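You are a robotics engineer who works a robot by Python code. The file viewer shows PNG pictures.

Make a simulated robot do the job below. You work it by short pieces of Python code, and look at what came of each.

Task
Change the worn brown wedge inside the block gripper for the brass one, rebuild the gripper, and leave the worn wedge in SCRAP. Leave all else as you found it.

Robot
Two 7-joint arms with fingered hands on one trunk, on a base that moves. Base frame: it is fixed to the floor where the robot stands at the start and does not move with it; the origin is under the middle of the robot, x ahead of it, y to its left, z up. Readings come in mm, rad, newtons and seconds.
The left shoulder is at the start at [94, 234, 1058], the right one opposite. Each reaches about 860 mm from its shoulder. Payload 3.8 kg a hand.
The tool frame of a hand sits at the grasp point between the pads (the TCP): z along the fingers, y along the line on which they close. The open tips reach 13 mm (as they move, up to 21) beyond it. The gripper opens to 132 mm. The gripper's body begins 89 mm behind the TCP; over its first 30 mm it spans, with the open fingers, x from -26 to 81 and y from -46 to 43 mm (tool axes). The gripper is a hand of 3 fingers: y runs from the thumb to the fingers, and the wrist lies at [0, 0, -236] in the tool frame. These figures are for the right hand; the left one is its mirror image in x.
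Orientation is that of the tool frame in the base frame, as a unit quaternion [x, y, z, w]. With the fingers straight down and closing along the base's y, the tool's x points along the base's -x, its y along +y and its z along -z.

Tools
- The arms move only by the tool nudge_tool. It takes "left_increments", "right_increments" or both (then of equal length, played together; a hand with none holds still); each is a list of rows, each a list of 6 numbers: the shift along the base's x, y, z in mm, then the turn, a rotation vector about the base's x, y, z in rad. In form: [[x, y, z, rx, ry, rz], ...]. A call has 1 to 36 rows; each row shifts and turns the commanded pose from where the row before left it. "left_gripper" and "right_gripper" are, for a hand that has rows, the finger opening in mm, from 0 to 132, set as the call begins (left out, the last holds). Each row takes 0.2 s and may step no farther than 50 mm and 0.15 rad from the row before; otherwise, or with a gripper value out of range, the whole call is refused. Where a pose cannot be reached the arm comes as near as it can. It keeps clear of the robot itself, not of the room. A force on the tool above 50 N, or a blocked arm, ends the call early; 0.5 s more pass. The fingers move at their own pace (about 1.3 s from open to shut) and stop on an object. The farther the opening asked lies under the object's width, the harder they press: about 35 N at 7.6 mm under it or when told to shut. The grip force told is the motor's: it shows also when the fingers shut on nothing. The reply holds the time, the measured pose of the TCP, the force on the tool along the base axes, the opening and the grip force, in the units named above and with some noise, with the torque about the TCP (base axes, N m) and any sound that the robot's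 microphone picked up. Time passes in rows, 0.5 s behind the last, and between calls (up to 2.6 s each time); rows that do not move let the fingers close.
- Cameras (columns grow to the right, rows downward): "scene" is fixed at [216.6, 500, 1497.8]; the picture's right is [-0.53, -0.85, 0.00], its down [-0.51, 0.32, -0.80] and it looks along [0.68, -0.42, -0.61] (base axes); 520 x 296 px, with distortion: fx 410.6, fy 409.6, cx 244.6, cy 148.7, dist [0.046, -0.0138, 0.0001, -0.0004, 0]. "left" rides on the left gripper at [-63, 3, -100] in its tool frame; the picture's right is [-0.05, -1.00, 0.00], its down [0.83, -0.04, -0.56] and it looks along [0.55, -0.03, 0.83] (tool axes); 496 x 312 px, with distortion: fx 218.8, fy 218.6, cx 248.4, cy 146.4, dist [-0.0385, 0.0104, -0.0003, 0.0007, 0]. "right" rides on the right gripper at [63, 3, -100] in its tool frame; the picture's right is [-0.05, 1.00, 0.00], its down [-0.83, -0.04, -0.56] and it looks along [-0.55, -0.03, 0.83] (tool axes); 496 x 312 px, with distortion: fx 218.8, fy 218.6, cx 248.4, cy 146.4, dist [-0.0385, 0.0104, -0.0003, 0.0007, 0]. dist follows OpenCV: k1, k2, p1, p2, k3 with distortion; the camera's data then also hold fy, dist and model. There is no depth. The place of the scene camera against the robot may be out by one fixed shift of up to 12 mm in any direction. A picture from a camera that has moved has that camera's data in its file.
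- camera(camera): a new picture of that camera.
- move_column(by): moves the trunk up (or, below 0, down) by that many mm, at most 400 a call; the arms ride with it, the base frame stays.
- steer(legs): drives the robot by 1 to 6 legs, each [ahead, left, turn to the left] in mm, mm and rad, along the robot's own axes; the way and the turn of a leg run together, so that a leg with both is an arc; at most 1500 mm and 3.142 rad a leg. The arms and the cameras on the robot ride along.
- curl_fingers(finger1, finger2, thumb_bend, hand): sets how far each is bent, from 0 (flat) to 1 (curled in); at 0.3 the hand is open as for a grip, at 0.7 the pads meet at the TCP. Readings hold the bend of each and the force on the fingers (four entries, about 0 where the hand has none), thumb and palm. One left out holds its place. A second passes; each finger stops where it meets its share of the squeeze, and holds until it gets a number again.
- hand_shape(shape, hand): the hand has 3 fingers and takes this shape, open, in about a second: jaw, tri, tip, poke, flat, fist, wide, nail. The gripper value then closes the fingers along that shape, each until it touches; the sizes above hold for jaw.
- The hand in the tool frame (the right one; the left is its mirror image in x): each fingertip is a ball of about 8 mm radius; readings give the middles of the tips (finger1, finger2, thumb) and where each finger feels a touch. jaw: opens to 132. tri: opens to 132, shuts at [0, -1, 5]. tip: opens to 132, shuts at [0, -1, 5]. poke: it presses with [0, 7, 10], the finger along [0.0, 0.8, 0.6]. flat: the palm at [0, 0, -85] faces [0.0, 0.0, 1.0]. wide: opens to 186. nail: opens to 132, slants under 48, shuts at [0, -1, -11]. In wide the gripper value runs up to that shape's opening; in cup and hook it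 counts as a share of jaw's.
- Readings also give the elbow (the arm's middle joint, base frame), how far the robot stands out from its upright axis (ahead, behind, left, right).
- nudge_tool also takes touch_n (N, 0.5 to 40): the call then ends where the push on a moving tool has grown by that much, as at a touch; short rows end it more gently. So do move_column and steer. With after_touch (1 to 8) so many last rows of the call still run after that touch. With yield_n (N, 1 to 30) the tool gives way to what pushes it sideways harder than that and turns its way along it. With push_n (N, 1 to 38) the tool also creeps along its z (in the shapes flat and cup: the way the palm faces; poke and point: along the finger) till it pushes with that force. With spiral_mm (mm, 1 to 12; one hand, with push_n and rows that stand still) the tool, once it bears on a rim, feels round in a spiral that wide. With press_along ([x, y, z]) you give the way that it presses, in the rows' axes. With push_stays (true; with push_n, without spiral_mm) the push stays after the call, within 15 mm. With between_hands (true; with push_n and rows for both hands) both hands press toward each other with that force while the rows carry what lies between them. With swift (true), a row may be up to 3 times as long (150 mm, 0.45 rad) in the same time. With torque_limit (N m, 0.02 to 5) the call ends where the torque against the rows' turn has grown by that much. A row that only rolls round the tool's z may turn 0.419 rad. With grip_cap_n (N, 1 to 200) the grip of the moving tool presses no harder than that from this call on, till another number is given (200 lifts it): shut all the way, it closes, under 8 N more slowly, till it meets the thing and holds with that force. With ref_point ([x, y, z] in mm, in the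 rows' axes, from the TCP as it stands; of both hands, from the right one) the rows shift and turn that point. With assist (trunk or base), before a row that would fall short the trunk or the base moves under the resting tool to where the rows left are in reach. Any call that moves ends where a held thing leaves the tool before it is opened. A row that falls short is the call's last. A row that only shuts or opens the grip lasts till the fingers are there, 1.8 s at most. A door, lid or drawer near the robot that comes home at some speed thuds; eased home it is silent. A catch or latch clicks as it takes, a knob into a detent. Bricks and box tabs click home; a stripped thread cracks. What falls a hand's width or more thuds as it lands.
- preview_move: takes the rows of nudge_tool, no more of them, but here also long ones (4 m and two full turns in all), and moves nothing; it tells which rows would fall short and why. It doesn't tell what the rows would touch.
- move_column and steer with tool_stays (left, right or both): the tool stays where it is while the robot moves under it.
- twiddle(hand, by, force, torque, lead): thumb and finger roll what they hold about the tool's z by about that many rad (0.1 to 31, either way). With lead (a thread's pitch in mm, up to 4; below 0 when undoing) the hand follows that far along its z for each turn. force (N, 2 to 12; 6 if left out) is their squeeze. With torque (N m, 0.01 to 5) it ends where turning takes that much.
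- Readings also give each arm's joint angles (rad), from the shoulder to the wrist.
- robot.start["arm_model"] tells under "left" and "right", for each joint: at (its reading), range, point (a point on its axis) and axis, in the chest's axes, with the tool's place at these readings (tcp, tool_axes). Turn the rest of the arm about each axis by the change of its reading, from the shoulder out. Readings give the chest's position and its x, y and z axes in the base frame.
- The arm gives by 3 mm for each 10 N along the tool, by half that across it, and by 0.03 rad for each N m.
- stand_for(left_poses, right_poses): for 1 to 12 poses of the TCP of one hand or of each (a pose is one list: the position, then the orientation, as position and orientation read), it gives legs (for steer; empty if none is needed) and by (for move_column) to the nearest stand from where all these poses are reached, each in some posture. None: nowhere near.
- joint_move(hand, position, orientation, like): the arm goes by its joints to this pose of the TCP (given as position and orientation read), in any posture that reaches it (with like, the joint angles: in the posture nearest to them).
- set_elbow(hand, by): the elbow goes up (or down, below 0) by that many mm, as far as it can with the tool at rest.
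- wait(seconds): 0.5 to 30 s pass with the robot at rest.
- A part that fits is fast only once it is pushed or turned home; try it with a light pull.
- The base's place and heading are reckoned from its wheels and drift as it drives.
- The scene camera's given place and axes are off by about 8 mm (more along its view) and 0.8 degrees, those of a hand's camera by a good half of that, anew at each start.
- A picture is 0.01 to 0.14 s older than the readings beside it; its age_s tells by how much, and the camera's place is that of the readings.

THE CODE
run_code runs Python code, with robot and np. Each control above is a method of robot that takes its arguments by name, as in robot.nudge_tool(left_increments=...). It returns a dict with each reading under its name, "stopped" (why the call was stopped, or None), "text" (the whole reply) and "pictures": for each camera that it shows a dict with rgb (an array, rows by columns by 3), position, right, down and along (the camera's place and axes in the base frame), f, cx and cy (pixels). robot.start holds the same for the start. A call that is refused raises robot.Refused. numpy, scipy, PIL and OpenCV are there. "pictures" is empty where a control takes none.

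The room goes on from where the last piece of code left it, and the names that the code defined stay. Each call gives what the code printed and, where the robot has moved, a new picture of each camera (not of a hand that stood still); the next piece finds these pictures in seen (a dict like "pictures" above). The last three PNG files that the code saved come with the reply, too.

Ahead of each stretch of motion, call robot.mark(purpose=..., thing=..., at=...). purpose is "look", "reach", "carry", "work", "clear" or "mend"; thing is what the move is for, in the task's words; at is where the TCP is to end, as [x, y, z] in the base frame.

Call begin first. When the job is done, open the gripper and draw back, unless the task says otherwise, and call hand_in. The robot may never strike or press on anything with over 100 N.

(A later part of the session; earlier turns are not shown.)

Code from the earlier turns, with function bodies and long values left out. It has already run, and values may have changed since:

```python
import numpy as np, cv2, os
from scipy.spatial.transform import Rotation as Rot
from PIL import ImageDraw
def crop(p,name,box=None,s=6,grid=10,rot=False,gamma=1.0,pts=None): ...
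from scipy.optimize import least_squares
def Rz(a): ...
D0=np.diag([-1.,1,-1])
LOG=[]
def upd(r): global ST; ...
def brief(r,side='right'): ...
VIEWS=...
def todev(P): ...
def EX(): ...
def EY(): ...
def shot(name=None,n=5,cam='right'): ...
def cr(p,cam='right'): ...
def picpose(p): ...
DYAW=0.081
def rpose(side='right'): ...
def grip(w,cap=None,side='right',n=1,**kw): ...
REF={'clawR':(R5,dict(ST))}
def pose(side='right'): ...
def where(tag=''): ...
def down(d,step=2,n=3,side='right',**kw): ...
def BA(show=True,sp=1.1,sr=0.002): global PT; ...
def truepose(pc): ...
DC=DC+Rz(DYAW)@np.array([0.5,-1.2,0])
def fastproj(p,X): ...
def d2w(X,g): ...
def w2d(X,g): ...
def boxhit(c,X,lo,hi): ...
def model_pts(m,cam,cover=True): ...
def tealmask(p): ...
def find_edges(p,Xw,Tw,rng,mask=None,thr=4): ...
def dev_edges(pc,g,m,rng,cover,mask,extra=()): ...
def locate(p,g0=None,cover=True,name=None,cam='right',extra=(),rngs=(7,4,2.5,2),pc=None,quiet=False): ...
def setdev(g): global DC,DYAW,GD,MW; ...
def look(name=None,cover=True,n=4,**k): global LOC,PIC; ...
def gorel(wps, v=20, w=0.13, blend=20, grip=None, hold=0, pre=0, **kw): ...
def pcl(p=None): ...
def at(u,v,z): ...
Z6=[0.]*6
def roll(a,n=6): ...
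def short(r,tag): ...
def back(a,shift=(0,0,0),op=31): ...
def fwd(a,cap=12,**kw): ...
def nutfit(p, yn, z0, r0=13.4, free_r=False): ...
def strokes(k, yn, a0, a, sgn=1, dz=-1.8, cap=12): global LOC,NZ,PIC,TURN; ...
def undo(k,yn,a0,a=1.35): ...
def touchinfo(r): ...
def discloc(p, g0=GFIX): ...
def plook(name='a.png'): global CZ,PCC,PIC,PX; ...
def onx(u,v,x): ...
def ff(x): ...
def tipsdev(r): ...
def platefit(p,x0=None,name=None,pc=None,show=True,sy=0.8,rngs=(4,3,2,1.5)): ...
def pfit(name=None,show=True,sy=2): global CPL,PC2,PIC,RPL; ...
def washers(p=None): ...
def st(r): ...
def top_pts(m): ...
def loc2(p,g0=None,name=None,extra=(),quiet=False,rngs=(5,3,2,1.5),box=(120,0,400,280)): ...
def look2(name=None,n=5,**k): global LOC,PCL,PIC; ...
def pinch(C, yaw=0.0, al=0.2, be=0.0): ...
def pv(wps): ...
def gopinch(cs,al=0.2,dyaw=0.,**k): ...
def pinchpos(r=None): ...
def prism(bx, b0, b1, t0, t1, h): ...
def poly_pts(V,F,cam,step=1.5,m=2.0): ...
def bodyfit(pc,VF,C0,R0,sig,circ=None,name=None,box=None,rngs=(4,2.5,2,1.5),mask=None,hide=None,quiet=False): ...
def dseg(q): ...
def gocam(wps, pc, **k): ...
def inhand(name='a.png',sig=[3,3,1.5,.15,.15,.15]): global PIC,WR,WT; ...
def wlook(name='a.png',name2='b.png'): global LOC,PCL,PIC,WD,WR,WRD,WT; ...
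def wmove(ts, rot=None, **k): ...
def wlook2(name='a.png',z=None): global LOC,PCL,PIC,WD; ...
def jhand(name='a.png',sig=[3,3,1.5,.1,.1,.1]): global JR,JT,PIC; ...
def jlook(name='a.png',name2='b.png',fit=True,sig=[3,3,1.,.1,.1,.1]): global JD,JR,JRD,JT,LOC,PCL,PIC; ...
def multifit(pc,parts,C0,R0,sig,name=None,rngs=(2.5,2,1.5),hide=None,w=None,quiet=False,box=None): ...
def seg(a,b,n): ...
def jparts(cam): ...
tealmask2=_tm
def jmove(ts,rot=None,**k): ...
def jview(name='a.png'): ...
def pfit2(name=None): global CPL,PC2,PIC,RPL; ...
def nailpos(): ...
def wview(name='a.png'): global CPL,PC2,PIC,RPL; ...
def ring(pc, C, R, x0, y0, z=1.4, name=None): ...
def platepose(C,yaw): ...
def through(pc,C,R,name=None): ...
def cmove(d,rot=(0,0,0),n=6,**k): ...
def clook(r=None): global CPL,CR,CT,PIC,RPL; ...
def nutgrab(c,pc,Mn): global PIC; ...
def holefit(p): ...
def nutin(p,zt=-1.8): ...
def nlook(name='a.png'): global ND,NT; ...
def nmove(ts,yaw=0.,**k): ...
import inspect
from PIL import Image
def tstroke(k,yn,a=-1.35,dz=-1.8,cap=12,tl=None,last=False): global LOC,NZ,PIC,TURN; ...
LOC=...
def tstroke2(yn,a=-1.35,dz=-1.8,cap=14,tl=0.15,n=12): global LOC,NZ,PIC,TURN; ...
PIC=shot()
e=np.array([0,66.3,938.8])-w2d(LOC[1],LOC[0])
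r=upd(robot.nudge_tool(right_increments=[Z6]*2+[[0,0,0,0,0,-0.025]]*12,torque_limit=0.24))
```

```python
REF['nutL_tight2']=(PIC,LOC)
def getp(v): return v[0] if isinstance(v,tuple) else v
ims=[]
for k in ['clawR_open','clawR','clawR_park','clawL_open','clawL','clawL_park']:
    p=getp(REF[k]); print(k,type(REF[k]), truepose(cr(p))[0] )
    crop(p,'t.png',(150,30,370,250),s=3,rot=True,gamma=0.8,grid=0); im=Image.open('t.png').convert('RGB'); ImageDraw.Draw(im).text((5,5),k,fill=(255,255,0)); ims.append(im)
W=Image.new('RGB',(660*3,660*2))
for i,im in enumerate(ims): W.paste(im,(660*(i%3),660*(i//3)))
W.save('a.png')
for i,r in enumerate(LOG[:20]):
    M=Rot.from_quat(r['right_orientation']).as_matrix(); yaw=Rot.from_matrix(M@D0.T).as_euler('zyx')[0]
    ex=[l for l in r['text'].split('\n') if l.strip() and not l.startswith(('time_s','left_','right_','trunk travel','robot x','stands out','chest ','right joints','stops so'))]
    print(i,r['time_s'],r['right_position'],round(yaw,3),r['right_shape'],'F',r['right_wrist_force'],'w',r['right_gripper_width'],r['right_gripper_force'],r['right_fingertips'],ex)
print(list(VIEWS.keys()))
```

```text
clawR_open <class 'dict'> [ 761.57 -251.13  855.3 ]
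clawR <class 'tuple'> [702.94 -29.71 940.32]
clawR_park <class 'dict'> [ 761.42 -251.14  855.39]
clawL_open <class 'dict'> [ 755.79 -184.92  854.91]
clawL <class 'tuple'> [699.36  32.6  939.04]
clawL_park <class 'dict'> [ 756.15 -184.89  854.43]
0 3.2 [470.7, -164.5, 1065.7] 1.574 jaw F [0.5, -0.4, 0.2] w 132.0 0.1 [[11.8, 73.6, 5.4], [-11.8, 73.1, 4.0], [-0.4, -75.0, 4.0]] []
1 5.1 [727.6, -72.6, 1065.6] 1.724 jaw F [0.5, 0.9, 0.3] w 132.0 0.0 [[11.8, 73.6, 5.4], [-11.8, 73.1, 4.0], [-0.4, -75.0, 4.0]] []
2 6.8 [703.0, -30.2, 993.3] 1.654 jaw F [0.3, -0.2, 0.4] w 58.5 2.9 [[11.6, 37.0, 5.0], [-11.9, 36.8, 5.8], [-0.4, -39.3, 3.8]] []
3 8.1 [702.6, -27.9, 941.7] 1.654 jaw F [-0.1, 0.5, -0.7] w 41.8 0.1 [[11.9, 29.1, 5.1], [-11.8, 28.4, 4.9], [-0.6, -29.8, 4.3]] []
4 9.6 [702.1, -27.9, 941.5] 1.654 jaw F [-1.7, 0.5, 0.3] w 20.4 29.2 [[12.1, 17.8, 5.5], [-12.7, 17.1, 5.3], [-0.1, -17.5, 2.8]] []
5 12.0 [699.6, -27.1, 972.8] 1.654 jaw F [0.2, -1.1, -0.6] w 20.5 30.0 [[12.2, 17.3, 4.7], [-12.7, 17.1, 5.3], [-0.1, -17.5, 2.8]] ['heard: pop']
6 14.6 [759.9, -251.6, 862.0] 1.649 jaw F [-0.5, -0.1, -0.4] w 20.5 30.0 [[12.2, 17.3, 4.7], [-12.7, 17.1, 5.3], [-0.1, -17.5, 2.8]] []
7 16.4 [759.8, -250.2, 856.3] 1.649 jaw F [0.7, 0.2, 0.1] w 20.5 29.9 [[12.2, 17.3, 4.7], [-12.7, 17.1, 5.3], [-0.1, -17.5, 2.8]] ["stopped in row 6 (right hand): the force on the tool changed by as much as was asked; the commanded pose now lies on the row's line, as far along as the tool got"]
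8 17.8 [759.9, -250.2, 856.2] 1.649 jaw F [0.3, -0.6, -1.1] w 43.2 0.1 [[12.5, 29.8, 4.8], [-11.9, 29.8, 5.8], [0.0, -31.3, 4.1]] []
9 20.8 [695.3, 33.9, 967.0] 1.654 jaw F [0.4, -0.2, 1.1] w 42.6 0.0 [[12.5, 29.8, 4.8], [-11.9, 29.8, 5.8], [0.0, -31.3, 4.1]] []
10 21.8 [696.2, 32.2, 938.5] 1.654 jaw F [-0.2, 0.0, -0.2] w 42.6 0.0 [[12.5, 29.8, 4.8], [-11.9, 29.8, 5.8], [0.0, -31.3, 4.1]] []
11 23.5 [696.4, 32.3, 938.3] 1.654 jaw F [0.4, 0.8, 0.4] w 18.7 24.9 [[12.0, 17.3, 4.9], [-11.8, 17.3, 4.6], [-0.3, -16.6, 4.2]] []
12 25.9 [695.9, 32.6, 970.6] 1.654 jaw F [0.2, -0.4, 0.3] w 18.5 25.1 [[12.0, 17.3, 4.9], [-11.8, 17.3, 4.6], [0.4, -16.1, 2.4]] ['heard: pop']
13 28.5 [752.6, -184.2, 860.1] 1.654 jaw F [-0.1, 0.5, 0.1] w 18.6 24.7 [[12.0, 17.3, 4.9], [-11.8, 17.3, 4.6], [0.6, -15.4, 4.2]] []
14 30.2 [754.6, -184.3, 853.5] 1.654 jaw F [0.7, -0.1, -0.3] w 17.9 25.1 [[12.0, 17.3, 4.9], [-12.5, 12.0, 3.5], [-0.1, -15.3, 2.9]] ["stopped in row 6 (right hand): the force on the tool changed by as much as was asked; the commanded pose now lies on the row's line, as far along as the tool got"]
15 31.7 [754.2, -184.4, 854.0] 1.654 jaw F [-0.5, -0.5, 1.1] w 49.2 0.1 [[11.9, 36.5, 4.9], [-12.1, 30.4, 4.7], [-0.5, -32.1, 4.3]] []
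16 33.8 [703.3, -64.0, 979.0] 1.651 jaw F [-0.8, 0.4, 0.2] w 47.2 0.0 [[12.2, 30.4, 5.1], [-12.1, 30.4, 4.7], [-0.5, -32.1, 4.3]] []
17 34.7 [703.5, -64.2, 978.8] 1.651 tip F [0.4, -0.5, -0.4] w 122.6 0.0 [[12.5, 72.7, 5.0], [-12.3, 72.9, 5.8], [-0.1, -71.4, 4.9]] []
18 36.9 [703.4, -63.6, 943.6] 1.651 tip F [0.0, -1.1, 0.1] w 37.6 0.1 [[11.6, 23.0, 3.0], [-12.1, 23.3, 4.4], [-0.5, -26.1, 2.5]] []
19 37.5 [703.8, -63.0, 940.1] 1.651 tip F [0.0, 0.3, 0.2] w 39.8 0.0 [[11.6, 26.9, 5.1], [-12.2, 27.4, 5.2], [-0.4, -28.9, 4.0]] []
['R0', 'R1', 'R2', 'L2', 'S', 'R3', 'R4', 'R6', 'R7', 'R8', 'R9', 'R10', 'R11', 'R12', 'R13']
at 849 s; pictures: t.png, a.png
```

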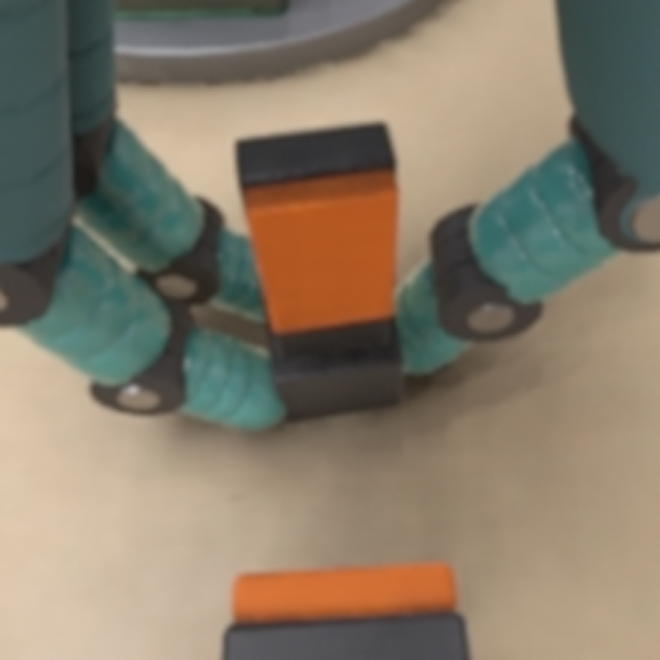

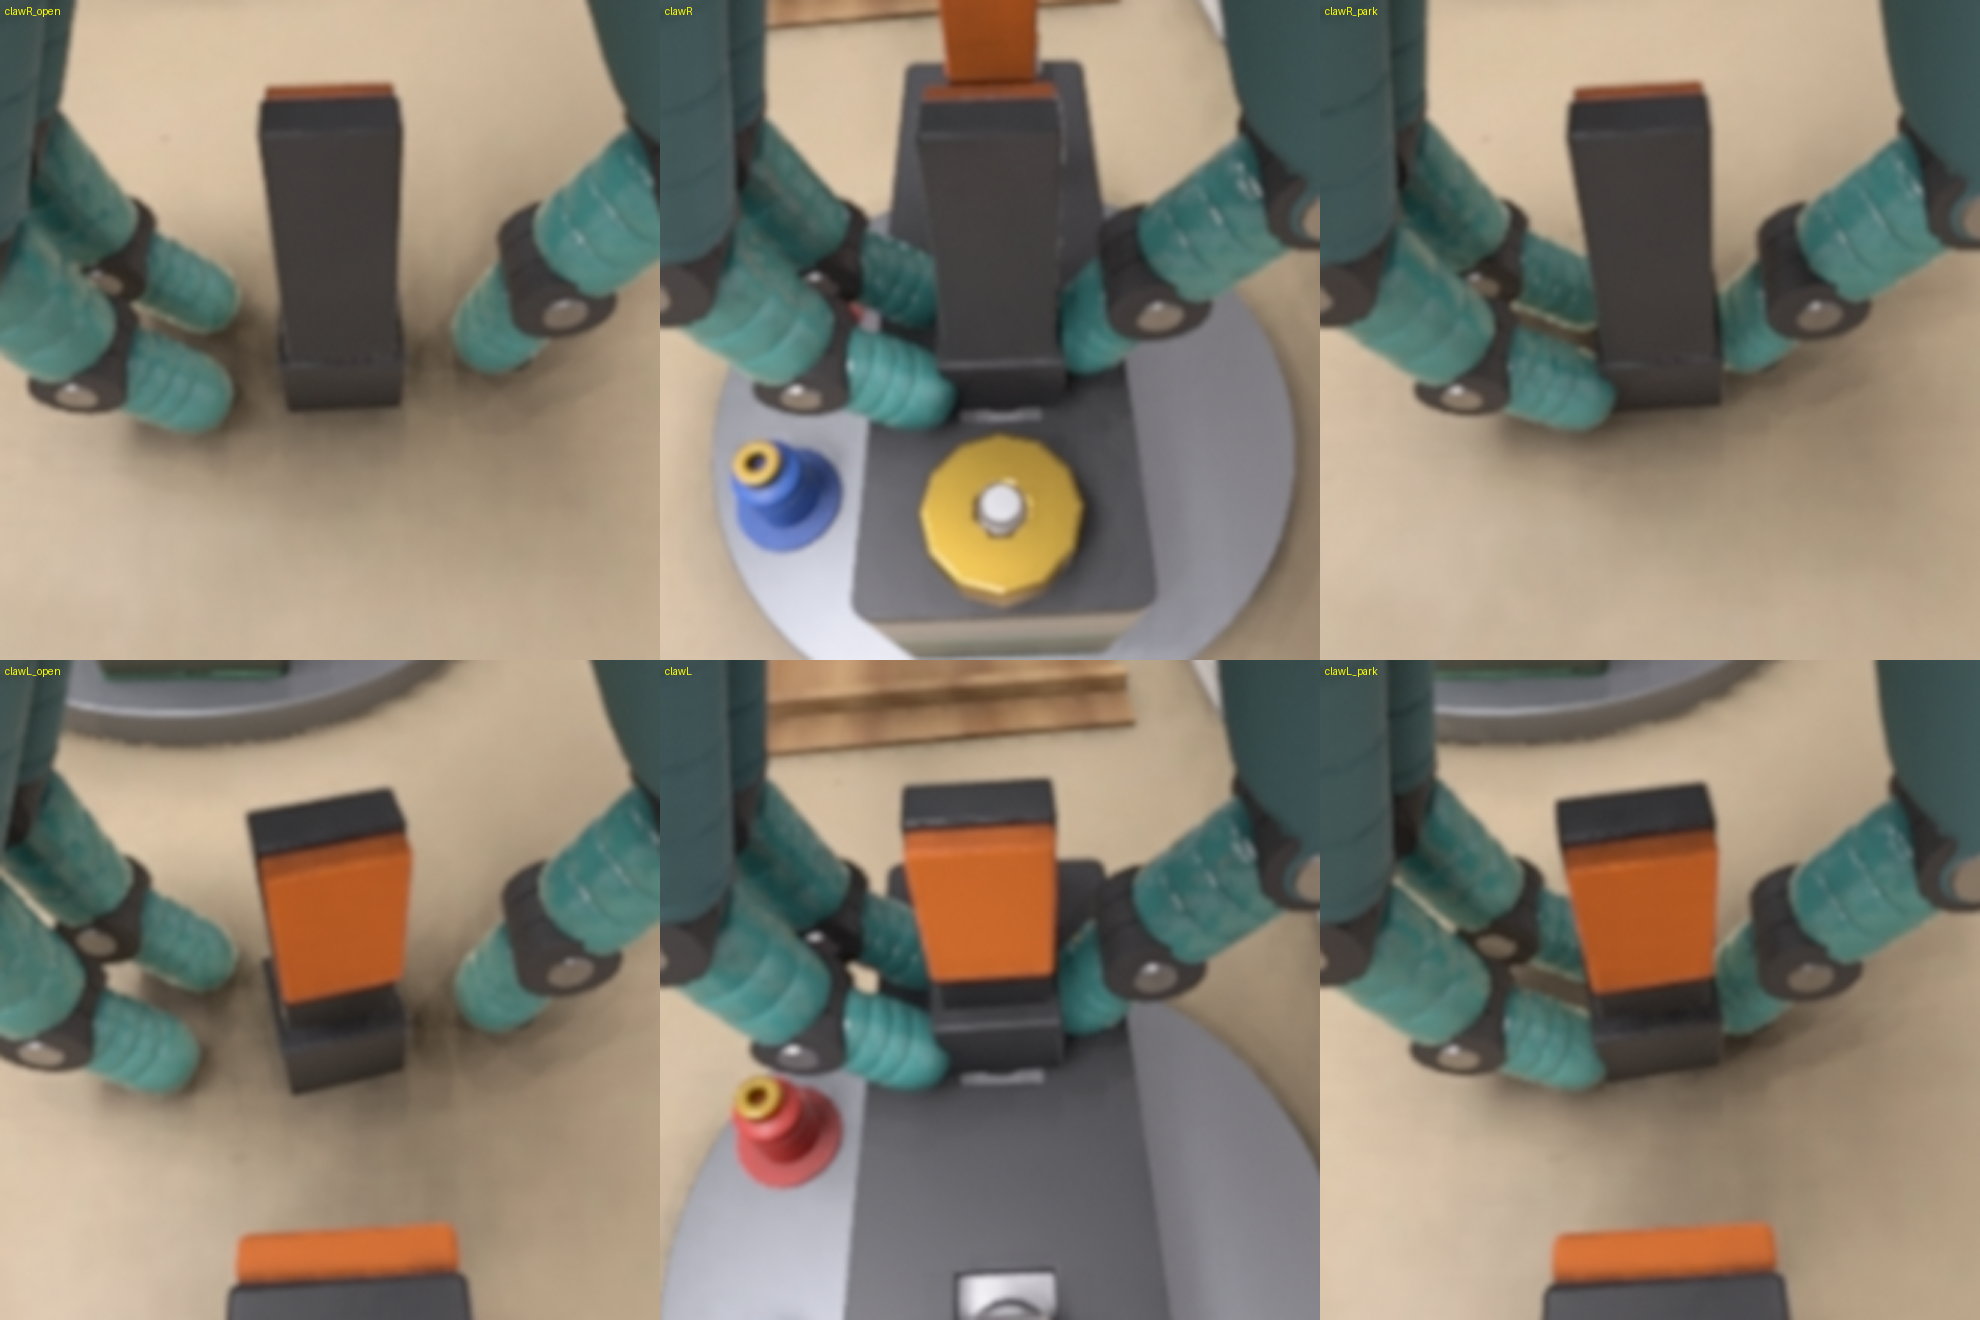

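```python
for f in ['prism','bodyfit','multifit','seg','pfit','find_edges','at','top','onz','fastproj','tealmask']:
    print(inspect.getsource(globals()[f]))
for k in ['clawR','clawL']:
    print(k,[type(x) for x in REF[k]], REF[k][1:])
p=REF['clawL'][0]; crop(p,'a.png',(215,95,310,220),s=9,rot=True,gamma=0.55,grid=5)
p=REF['clawR'][0]; crop(p,'b.png',(215,95,310,230),s=9,rot=True,gamma=0.55,grid=5)
p=REF['clawL_open']; crop(p,'c.png',(215,95,310,220),s=9,rot=True,gamma=0.55,grid=5)
```

```text
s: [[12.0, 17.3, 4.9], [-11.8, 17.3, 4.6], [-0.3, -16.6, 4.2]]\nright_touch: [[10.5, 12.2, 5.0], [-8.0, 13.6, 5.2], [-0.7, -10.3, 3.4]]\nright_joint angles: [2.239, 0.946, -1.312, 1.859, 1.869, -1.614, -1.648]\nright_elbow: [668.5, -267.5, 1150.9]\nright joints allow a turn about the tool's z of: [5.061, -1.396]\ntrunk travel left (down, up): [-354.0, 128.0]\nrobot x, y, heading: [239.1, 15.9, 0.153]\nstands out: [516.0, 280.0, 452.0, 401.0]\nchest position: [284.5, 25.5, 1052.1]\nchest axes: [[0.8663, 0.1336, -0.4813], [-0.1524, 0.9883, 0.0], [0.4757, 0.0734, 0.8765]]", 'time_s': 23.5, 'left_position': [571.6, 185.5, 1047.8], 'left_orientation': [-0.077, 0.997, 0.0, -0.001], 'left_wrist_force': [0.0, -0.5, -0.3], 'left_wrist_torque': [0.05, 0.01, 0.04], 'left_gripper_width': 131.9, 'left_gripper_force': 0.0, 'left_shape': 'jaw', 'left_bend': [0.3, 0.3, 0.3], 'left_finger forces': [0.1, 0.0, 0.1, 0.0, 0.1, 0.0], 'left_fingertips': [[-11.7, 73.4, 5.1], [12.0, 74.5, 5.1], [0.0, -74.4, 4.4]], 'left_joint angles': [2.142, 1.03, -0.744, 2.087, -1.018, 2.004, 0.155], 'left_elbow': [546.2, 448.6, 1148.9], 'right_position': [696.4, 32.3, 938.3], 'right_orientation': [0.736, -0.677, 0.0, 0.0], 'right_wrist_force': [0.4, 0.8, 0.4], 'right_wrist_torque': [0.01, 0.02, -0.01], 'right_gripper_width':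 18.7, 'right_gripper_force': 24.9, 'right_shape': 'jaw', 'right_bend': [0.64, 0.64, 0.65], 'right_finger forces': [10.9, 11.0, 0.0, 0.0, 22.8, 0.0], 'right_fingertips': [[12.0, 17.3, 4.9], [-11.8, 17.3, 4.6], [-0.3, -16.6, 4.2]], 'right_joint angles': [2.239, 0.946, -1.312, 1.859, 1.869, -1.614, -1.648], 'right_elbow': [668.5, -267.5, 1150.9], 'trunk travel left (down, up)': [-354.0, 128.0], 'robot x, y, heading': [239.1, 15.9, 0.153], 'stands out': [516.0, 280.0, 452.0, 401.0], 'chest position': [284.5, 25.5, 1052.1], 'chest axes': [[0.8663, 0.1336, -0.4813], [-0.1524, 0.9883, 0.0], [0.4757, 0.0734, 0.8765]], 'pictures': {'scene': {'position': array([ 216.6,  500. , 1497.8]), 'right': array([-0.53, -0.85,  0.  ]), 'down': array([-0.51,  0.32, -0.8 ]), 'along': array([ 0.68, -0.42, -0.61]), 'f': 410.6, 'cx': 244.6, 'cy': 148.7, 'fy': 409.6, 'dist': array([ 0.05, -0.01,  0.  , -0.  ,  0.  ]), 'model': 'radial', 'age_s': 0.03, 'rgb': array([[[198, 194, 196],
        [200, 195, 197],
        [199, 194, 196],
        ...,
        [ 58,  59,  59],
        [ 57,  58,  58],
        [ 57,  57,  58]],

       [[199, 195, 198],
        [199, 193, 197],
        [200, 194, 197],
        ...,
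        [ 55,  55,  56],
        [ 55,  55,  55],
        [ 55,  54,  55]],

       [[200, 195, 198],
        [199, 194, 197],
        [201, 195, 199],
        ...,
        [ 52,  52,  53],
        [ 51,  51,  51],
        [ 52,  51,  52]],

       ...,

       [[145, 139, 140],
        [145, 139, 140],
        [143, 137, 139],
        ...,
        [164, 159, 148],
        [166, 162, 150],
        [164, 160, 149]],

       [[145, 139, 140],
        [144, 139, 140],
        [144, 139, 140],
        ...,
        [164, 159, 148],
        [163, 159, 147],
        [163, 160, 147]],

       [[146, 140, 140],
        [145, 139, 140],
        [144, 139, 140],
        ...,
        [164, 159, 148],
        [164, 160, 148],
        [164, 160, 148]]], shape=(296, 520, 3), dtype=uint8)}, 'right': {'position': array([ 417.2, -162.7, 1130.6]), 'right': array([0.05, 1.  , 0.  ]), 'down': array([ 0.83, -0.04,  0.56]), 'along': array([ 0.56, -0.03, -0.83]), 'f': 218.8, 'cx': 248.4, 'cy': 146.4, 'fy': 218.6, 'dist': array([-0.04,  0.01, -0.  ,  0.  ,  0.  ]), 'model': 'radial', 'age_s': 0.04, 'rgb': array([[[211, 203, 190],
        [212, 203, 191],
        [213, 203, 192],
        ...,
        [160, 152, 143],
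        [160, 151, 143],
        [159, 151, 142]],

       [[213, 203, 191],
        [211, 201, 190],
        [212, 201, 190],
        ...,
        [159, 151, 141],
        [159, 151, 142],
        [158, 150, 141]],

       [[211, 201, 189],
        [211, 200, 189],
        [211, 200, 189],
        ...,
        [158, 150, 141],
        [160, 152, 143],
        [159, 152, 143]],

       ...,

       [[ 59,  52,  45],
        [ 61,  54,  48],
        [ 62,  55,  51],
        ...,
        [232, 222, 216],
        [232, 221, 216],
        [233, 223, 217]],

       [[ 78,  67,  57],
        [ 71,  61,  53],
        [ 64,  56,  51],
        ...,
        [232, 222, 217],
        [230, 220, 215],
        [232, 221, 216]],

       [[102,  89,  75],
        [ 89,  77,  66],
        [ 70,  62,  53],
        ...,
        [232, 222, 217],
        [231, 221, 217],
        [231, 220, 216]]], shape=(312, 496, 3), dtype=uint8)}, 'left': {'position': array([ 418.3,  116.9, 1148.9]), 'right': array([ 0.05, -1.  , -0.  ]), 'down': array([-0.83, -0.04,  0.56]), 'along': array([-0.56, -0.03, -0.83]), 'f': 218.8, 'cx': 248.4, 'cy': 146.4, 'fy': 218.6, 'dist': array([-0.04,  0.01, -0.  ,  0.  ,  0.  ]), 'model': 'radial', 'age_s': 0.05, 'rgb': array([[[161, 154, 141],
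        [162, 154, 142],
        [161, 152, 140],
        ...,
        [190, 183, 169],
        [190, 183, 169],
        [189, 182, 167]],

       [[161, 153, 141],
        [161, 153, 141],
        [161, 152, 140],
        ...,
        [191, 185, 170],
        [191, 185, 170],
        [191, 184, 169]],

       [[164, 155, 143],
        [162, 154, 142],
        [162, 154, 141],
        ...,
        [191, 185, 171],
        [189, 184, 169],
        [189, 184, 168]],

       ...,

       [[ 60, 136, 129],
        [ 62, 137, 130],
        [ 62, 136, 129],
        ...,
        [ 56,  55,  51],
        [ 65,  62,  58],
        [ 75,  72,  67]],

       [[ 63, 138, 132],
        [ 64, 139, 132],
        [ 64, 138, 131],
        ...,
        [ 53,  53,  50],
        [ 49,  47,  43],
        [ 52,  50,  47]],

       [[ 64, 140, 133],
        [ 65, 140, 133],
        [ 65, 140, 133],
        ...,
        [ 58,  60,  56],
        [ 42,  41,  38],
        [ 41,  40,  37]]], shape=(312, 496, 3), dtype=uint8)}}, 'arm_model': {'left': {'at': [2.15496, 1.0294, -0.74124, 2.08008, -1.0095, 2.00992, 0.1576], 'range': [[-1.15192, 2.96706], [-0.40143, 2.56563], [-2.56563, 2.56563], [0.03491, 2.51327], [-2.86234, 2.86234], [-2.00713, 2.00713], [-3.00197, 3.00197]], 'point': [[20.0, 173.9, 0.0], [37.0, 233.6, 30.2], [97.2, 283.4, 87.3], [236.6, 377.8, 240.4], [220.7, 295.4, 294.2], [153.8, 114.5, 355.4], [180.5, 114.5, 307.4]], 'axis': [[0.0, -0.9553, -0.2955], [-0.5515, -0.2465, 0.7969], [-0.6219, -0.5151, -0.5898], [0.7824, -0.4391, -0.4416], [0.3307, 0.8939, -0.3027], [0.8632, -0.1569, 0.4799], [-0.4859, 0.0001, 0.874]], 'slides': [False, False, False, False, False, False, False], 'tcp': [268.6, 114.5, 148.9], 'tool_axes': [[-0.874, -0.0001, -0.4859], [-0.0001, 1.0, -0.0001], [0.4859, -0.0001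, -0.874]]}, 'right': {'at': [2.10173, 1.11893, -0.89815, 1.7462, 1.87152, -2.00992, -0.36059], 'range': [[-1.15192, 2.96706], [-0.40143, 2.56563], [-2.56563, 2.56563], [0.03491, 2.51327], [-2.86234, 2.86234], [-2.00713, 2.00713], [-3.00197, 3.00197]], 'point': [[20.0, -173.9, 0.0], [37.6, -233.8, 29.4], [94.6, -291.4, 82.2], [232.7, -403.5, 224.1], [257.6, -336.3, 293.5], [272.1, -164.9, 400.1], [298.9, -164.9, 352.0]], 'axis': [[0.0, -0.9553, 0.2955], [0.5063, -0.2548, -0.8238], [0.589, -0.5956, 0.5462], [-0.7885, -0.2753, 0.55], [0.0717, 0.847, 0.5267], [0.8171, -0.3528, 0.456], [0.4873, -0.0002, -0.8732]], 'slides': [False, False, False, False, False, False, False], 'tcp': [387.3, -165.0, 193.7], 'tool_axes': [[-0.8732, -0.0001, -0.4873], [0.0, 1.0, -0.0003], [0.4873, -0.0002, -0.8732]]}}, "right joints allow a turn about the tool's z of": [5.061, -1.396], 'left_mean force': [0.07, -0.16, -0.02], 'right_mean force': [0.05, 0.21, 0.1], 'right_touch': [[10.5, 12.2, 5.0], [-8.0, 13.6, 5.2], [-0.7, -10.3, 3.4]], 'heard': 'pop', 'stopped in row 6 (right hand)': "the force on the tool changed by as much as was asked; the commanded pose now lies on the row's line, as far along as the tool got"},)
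at 849 s; pictures: a.png, b.png, c.png
```

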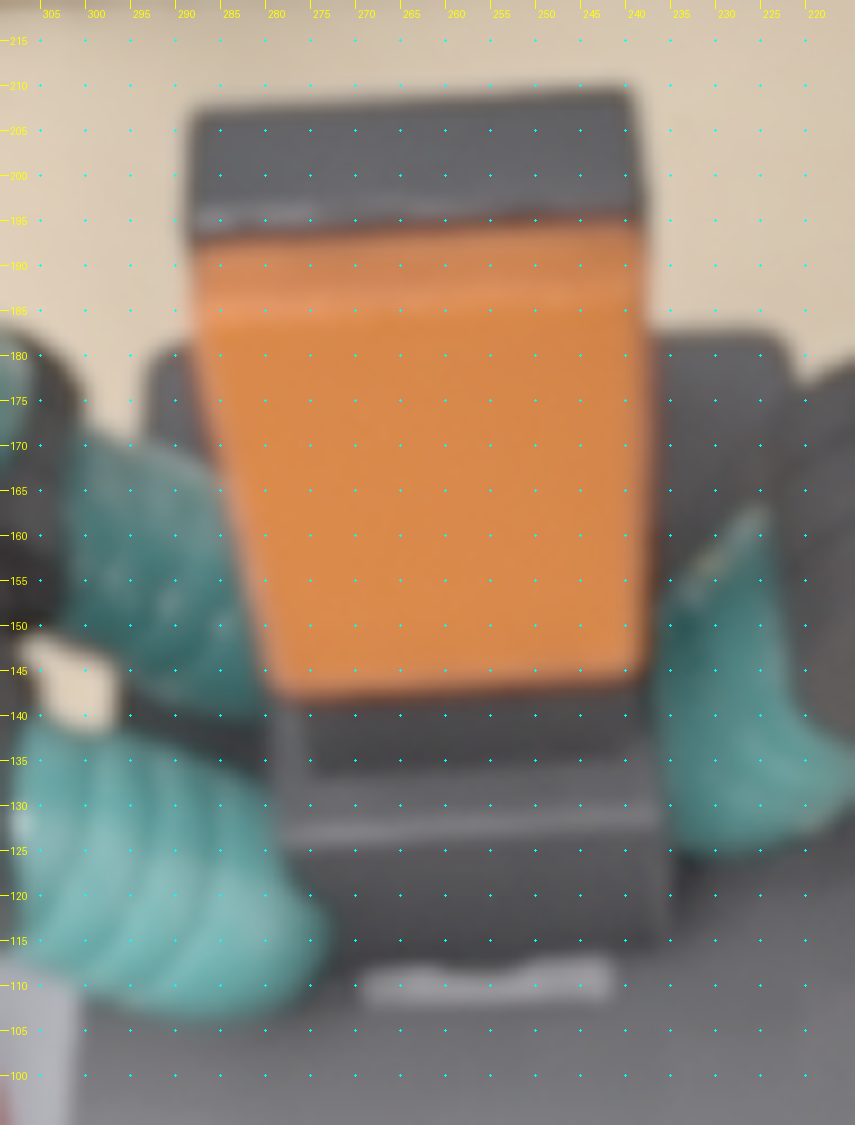

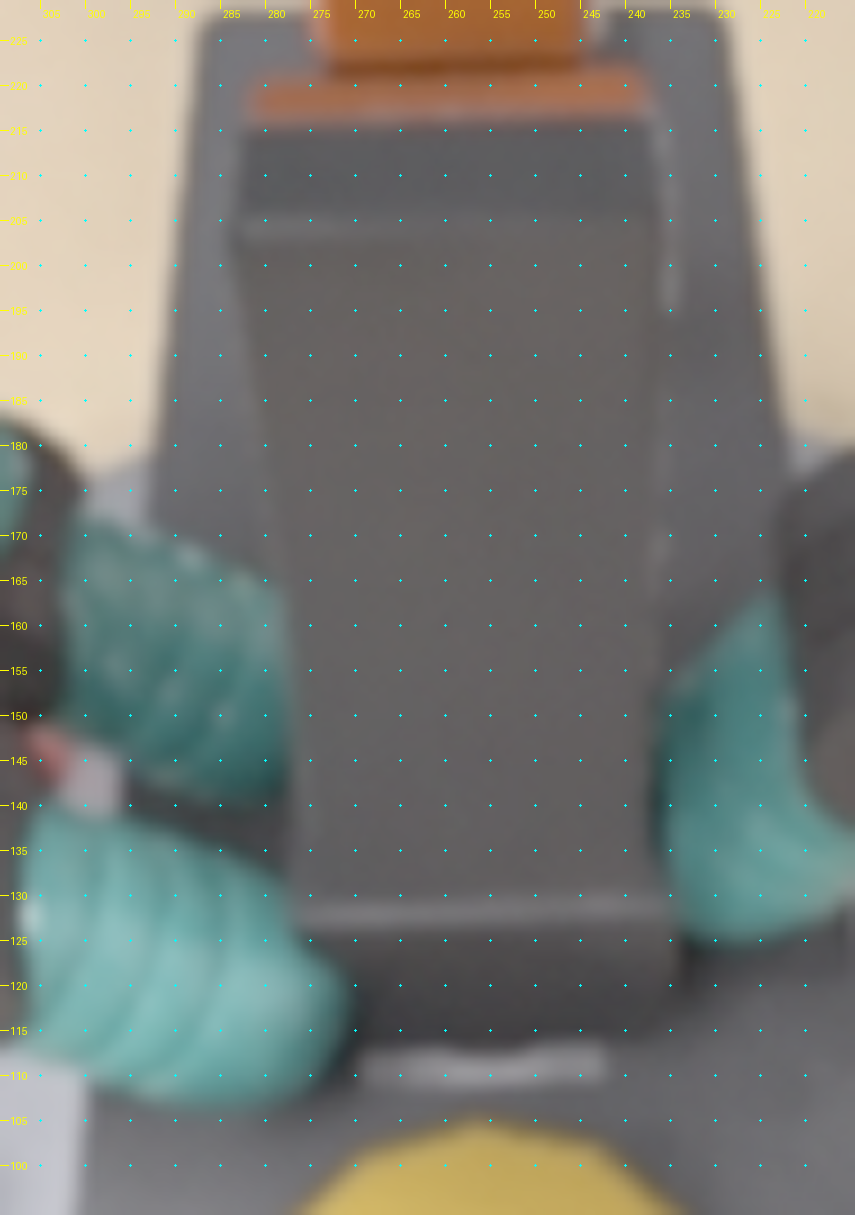

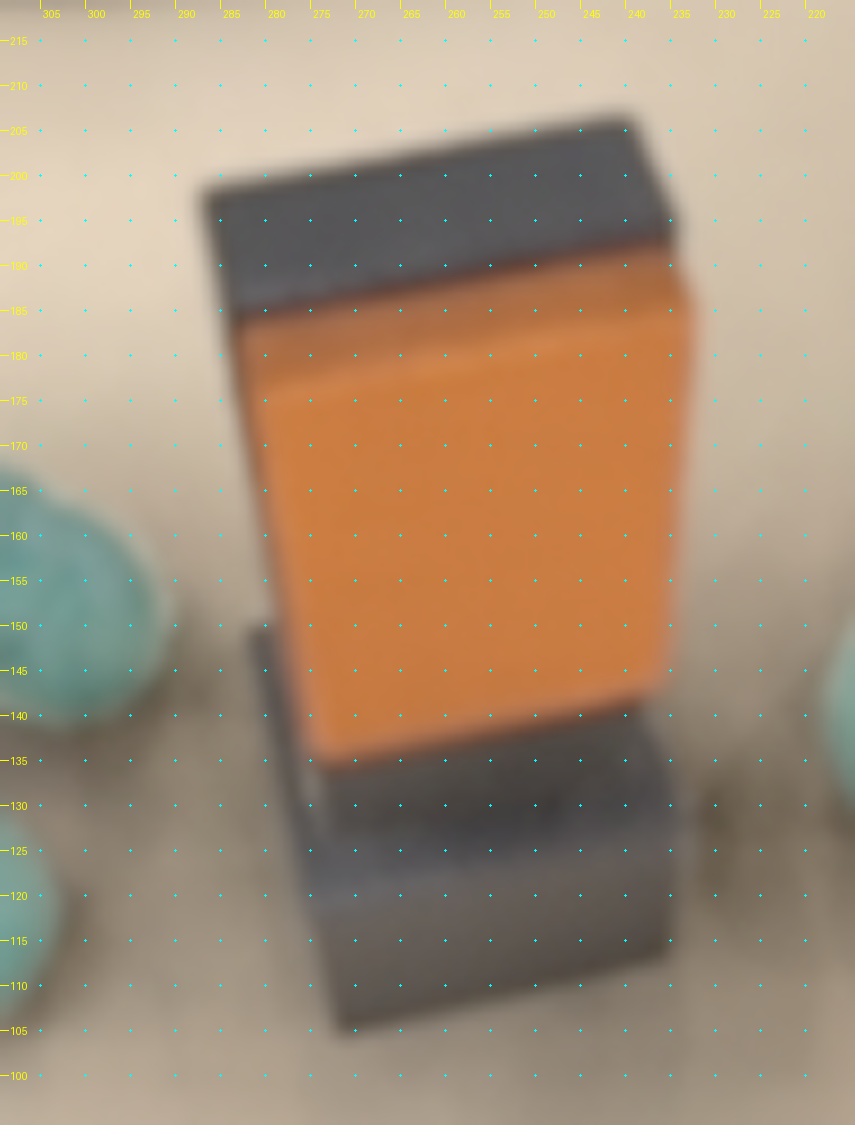

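```python
sv=(DC.copy(),DYAW)
GREF={}
for k in ['clawR','clawL']:
    p=REF[k][0]; GREF[k]=locate(p,g0=[699,1.5,0,0.082],name=k+'.png')
```

```text
device [699.756, 0.353, -1.313, 0.076] n [39, 52, 3, 4] med res 0.16 | TCP in device [  0.89 -30.22 941.63] rot [-0.001, 0.003, 0.006]
device [700.931, 0.993, 0.176, 0.078] n [37, 32, 2, 0] med res 0.15 | TCP in device [  0.9   31.63 938.87] rot [0.001, 0.0, 0.003]
at 849 s; pictures: clawR.png, clawL.png
```

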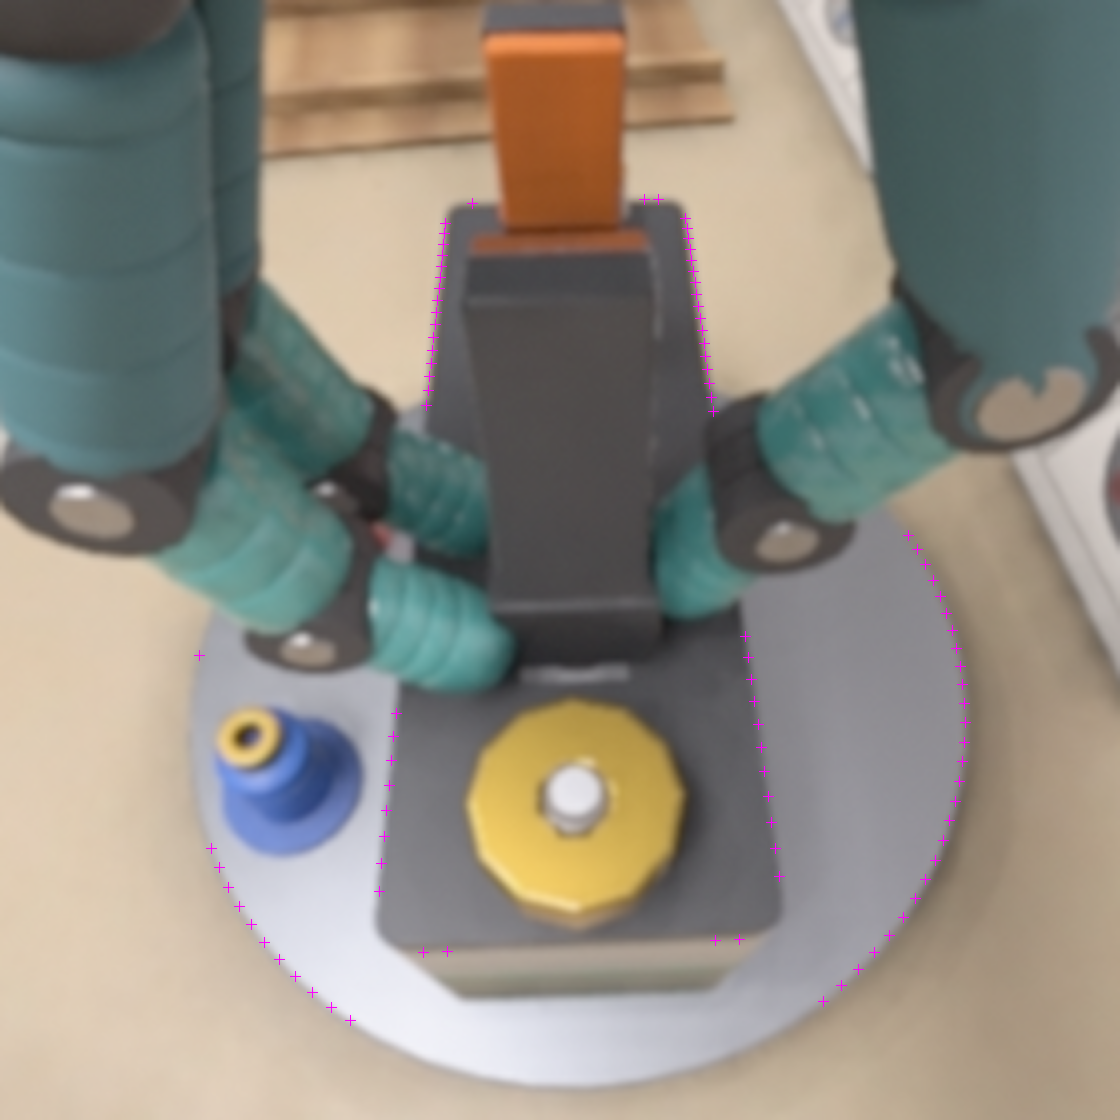

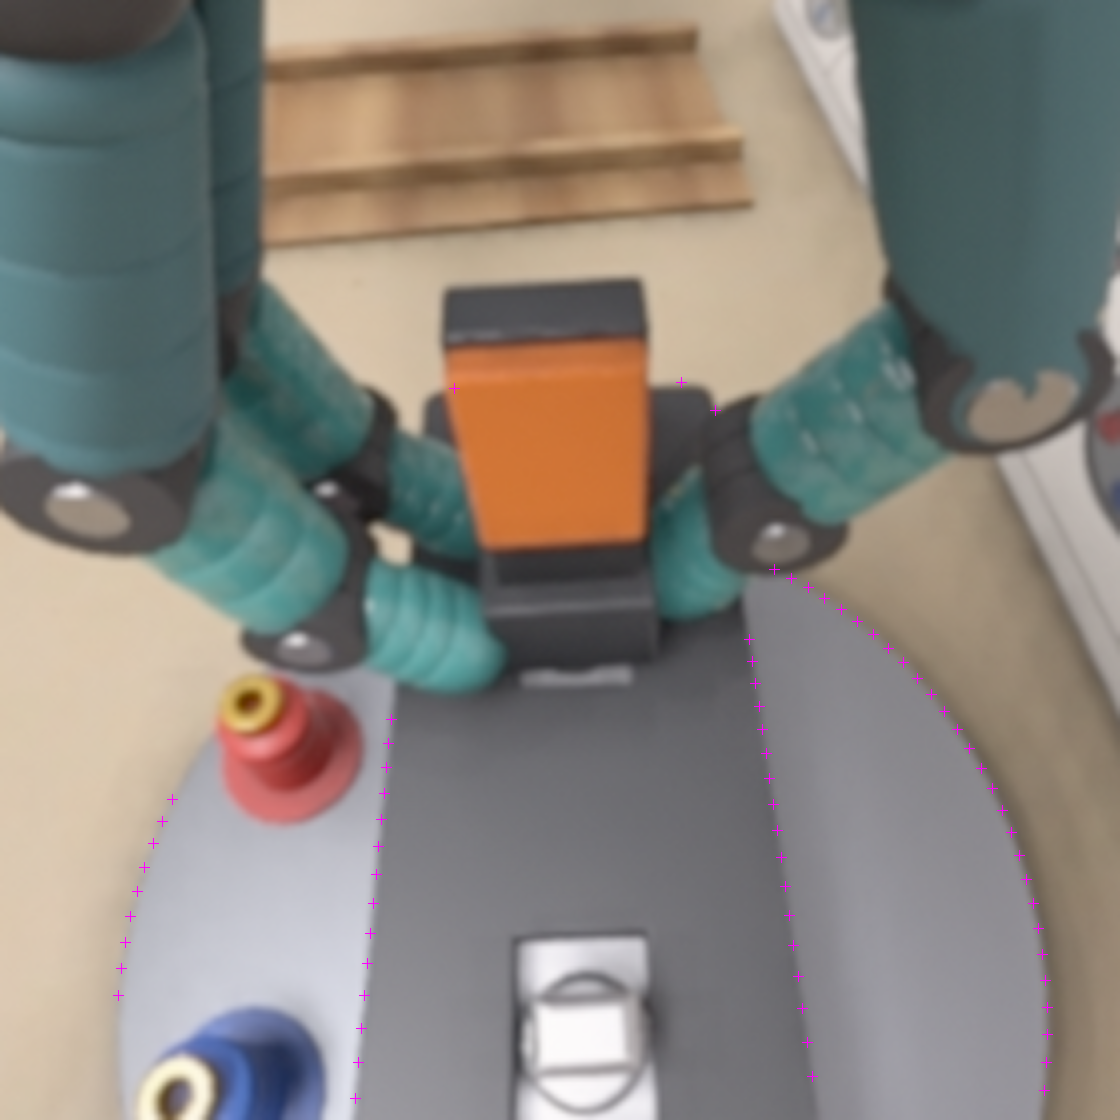

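```python
names=['fx','fy','fh','bx','t0','t1','H','px','pf','p0','p1']
q0=np.array([11,12,20,10,-1,7,65,9.5,10,30,63.])
def cpts(q):
    fx,fy,fh,bx,t0,t1,H,px,pf,p0,p1=q
    D={}
    for s,n in((1,'+'),(-1,'-')):
        D['tb'+n]=[s*bx,t0,H]; D['tf'+n]=[s*bx,t1,H]; D['pt'+n]=[s*px,pf,p1]; D['pb'+n]=[s*px,pf,p0]; D['pr'+n]=[s*px,t1,p1]
        D['fft'+n]=[s*fx,fy,fh]; D['ffb'+n]=[s*fx,fy,0]; D['fbt'+n]=[s*fx,-fy,fh]; D['fbb'+n]=[s*fx,-fy,0]
    return {k:np.array(v,float) for k,v in D.items()}
# claw L: local y (pad) points to -Y, so local +x points to -X (big u)
obs={'clawL':[('tb+',288.6,207.8),('tb-',239.0,210.2),('tf+',289.0,194.3),('tf-',237.3,196.8),('pt+',287.8,185),('pt-',238,187.5),('pb+',279.5,141.8),('pb-',238.0,144.2),('fft+',279.3,126.3),('fft-',235.2,128.6),('ffb-',234.8,114.2)],
     'clawL_open':[('tb+',287.3,198.9),('tb-',239.0,207.0),('tf-',233.7,194.3),('pt+',281.7,176.3),('pt-',232.1,185.6),('pb+',274.4,134.4),('pb-',235.3,142.6),('fft+',275.3,119.3),('ffb+',272.2,104.2),('ffb-',235.0,113.0),('fbt+',282,150)],
     'clawR':[('tb-',283.9,203.4),('tb+',236.0,205.5),('tf-',282.6,215.4),('tf+',237,217),('pt-',282,221),('pt+',237.5,222.3),('fbt-',277.3,127.3),('fbt+',234,129.5),('fbb+',233.8,115)]}
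pcs={k:cr(getp(REF[k])) for k in obs}
base={'clawL':(d2w(np.array([0,30.5,925.]),GREF['clawL'][0]),np.pi+GREF['clawL'][0][3]),'clawR':(d2w(np.array([0,-30.5,925.]),GREF['clawR'][0]),GREF['clawR'][0][3]),'clawL_open':(np.array([756,-186,840.]),np.pi+0.3)}
def resf(x):
    q=x[:11]; D=cpts(q); out=[]
    for i,k in enumerate(obs):
        d=x[11+4*i:15+4*i]; C=base[k][0]+d[:3]; R=Rz(base[k][1]+d[3])
        X=np.array([D[o[0]] for o in obs[k]])@R.T+C
        out+=list(((fastproj(pcs[k],X)-np.array([o[1:] for o in obs[k]]))/0.5).ravel())
        out+=list(d/([3,3,1,0.3] if 'open' in k else [1,1.5,0.4,0.02]))
    out+=list((q-q0)/np.array([1,1,2,3,9,9,9,3,9,9,9]))
    return np.array(out)
r_=least_squares(resf,np.r_[q0,np.zeros(12)],loss='soft_l1'); QC=r_.x[:11]; print(dict(zip(names,QC.round(2)))); print(r_.x[11:].reshape(3,4).round(3)); print(np.abs(r_.fun).round(1))
```

```text
{'fx': np.float64(11.96), 'fy': np.float64(10.48), 'fh': np.float64(19.08), 'bx': np.float64(9.75), 't0': np.float64(-0.91), 't1': np.float64(6.58), 'H': np.float64(65.08), 'px': np.float64(9.52), 'pf': np.float64(10.81), 'p0': np.float64(35.09), 'p1': np.float64(64.55)}
[[-1.22 -0.53 -0.15  0.04]
 [-1.59 -2.6  -0.24 -0.02]
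 [ 0.28  0.74  0.19  0.02]]
[1.  0.2 0.2 0.4 0.6 0.1 0.8 0.3 0.7 0.3 3.2 0.7 0.6 0.1 3.  0.1 2.3 0.6 2.1 0.4 6.1 1.1 1.2 0.4 0.4 1.7 0.1 0.1 0.  0.1 0.2 0.1 0.3 0.4 1.6 0.5 0.7 0.3 0.1
 0.1 1.  0.9 0.8 1.  0.7 0.7 0.1 0.3 0.5 0.9 0.2 0.1 0.9 0.2 1.3 0.5 0.4 0.2 0.1 0.2 0.4 0.3 1.7 0.  0.1 0.3 0.3 0.1 4.2 0.7 0.3 0.5 0.5 0.9 1.  1.5 0.5 0.1
 0.  0.  0.  0.  0.1 0.6 0.2]
at 849 s; pictures: none, as the robot has not moved
```

```python
def cedges(q,side):
    D=cpts(q); E=[]
    def add(a,b,n,w=1,f0=0.12,f1=0.88):
        a=D[a] if isinstance(a,str) else np.array(a,float); b=D[b] if isinstance(b,str) else np.array(b,float)
        X,T=seg(a+(b-a)*f0,a+(b-a)*f1,n); E.append((X,T,np.full(n,float(w))))
    fx,fy,fh,bx,t0,t1,H,px,pf,p0,p1=q[:11]
    if side=='pad':
        add('tb-','tb+',9); add('tb-','tf-',3,1,.25,.8); add('tb+','tf+',3,1,.25,.8); add('tf-','tf+',7,0.7)
        add('pt-','pb-',9); add('pt+','pb+',9); add('pb-','pb+',8)
        add('ffb-','ffb+',7,1,.12,.8); add('fft-','ffb-',3,0.7,.3,.85); add('fft+','ffb+',3,0.7,.3,.85)
    else:
        add('tf-','tf+',8); add('pt-','pt+',8); add('tb-','tf-',3,1,.25,.8); add('tb+','tf+',3,1,.25,.8)
        for s in(-1,1): add([s*bx,t0,H],[s*bx,-fy+0.5,fh],9,1,.08,.7)
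        add('fbb-','fbb+',7,1,.2,.88); add('fbt-','fbb-',3,0.7,.3,.85); add('fbt+','fbb+',3,0.7,.3,.85)
    return [np.concatenate([e[i] for e in E]) for i in range(3)]
def cpts(q):
    fx,fy,fh,bx,t0,t1,H,px,pf,p0,p1=q[:11]
    D={}
    for s,n in((1,'+'),(-1,'-')):
        D['tb'+n]=[s*bx,t0,H]; D['tf'+n]=[s*bx,t1,H]; D['pt'+n]=[s*px,pf,p1]; D['pb'+n]=[s*px,pf,p0]; D['pr'+n]=[s*px,t1,p1]
        D['fft'+n]=[s*fx,fy,fh]; D['ffb'+n]=[s*fx,fy,0]; D['fbt'+n]=[s*fx,-fy,fh]; D['fbb'+n]=[s*fx,-fy,0]
    return {k:np.array(v,float) for k,v in D.items()}
ks=['clawL','clawL_open','clawR','clawR_open']
pcs={k:cr(getp(REF[k])) for k in ks}
st={k:(base[k][0]+r_.x[11+4*i:14+4*i],base[k][1]+r_.x[14+4*i]) for i,k in enumerate(obs)}
st['clawR_open']=(np.array([760.6,-251,840.]),0.08)
Cc,Rc_=multifit(pcs['clawR_open'],lambda cam:cedges(QC,'back'),st['clawR_open'][0],Rz(0.08),[4,4,1,.003,.003,.2],rngs=(6,4,2.5,2)); st['clawR_open']=(Cc,np.arctan2(Rc_[1,0],Rc_[0,0]))
x=np.r_[QC,np.zeros(24)]; qq=QC.copy()
def W(x,i,k,X): d=x[11+6*i:17+6*i]; return X@(Rot.from_rotvec(d[3:]).as_matrix()@Rz(st[k][1])).T+st[k][0]+d[:3]
for rng in(3,2,1.5):
    dat=[]
    for i,k in enumerate(ks):
        X,T,w=cedges(x[:11],'pad' if 'L' in k else 'back'); Xw=W(x,i,k,X)
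        dat.append(find_edges(pcs[k],Xw,W(x,i,k,X+T)-Xw,rng,tealmask2(pcs[k]),thr=5))
    def f(x):
        out=[]
        for i,k in enumerate(ks):
            X,T,w=cedges(x[:11],'pad' if 'L' in k else 'back'); e,n,ok=dat[i]
            out+=list((((fastproj(pcs[k],W(x,i,k,X))-e)*n).sum(1)*w)[ok]/0.3)
            d=x[11+6*i:17+6*i]; out+=list(d/([3,3,0.8,.002,.002,0.3] if 'open' in k else [1.5,1.5,0.4,.03,.03,0.05]))
        return np.r_[out,(x[:11]-qq)/np.array([1,1,1,2,2,2,3,2,2,3,3])]
    r2_=least_squares(f,x,loss='soft_l1'); x=r2_.x
QC2=x[:11]; print(dict(zip(names,QC2.round(2).tolist())),'res',np.median(np.abs(r2_.fun))*.3)
ims=[]
for i,k in enumerate(ks):
    d=x[11+6*i:17+6*i]; C=st[k][0]+d[:3]; R=Rot.from_rotvec(d[3:]).as_matrix()@Rz(st[k][1]); P,M=truepose(pcs[k])
    print(k,'C',C, 'dev',w2d(C,GREF[k][0]) if k in GREF else '','yaw %.3f'%np.arctan2(R[1,0],R[0,0]),'up',R[:,2].round(3).tolist(),'in tool',M.T@(C-P))
    X,T,w=cedges(QC2,'pad' if 'L' in k else 'back')
    crop(pcs[k],'t.png',(215,95,310,230),s=5,rot=True,gamma=0.6,grid=0,pts=fastproj(pcs[k],W(x,i,k,X))[dat[i][2]]); ims.append(Image.open('t.png').convert('RGB'))
Wd=Image.new('RGB',(475*4,675))
for i,im in enumerate(ims): Wd.paste(im,(475*i,0))
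Wd.save('t.png')
```

```text
body [ 761.21 -251.54  839.26] rot [-0.006, -0.001, 0.084] n 53 res 0.18
{'fx': 11.64, 'fy': 10.07, 'fh': 18.96, 'bx': 9.72, 't0': -1.1, 't1': 7.47, 'H': 65.33, 'px': 9.74, 'pf': 9.19, 'p0': 33.96, 'p1': 66.35} res 0.08526374173163033
clawL C [698.53  30.23 925.3 ] dev [ -0.12  29.34 925.12] yaw -3.046 up [-0.019, -0.003, 1.0] in tool [ 2.31  1.02 13.75]
clawL_open C [ 754.54 -189.88  840.48] dev  yaw -2.854 up [-0.002, -0.001, 1.0] in tool [ 4.82  1.6  14.44]
clawR C [702.69 -30.05 923.18] dev [  0.62 -30.54 924.49] yaw 0.083 up [-0.007, 0.006, 1.0] in tool [ 0.3   0.22 17.14]
clawR_open C [ 761.23 -251.82  838.96] dev  yaw 0.085 up [-0.0, -0.0, 1.0] in tool [ 0.64  0.32 16.34]
at 849 s; pictures: t.png
```

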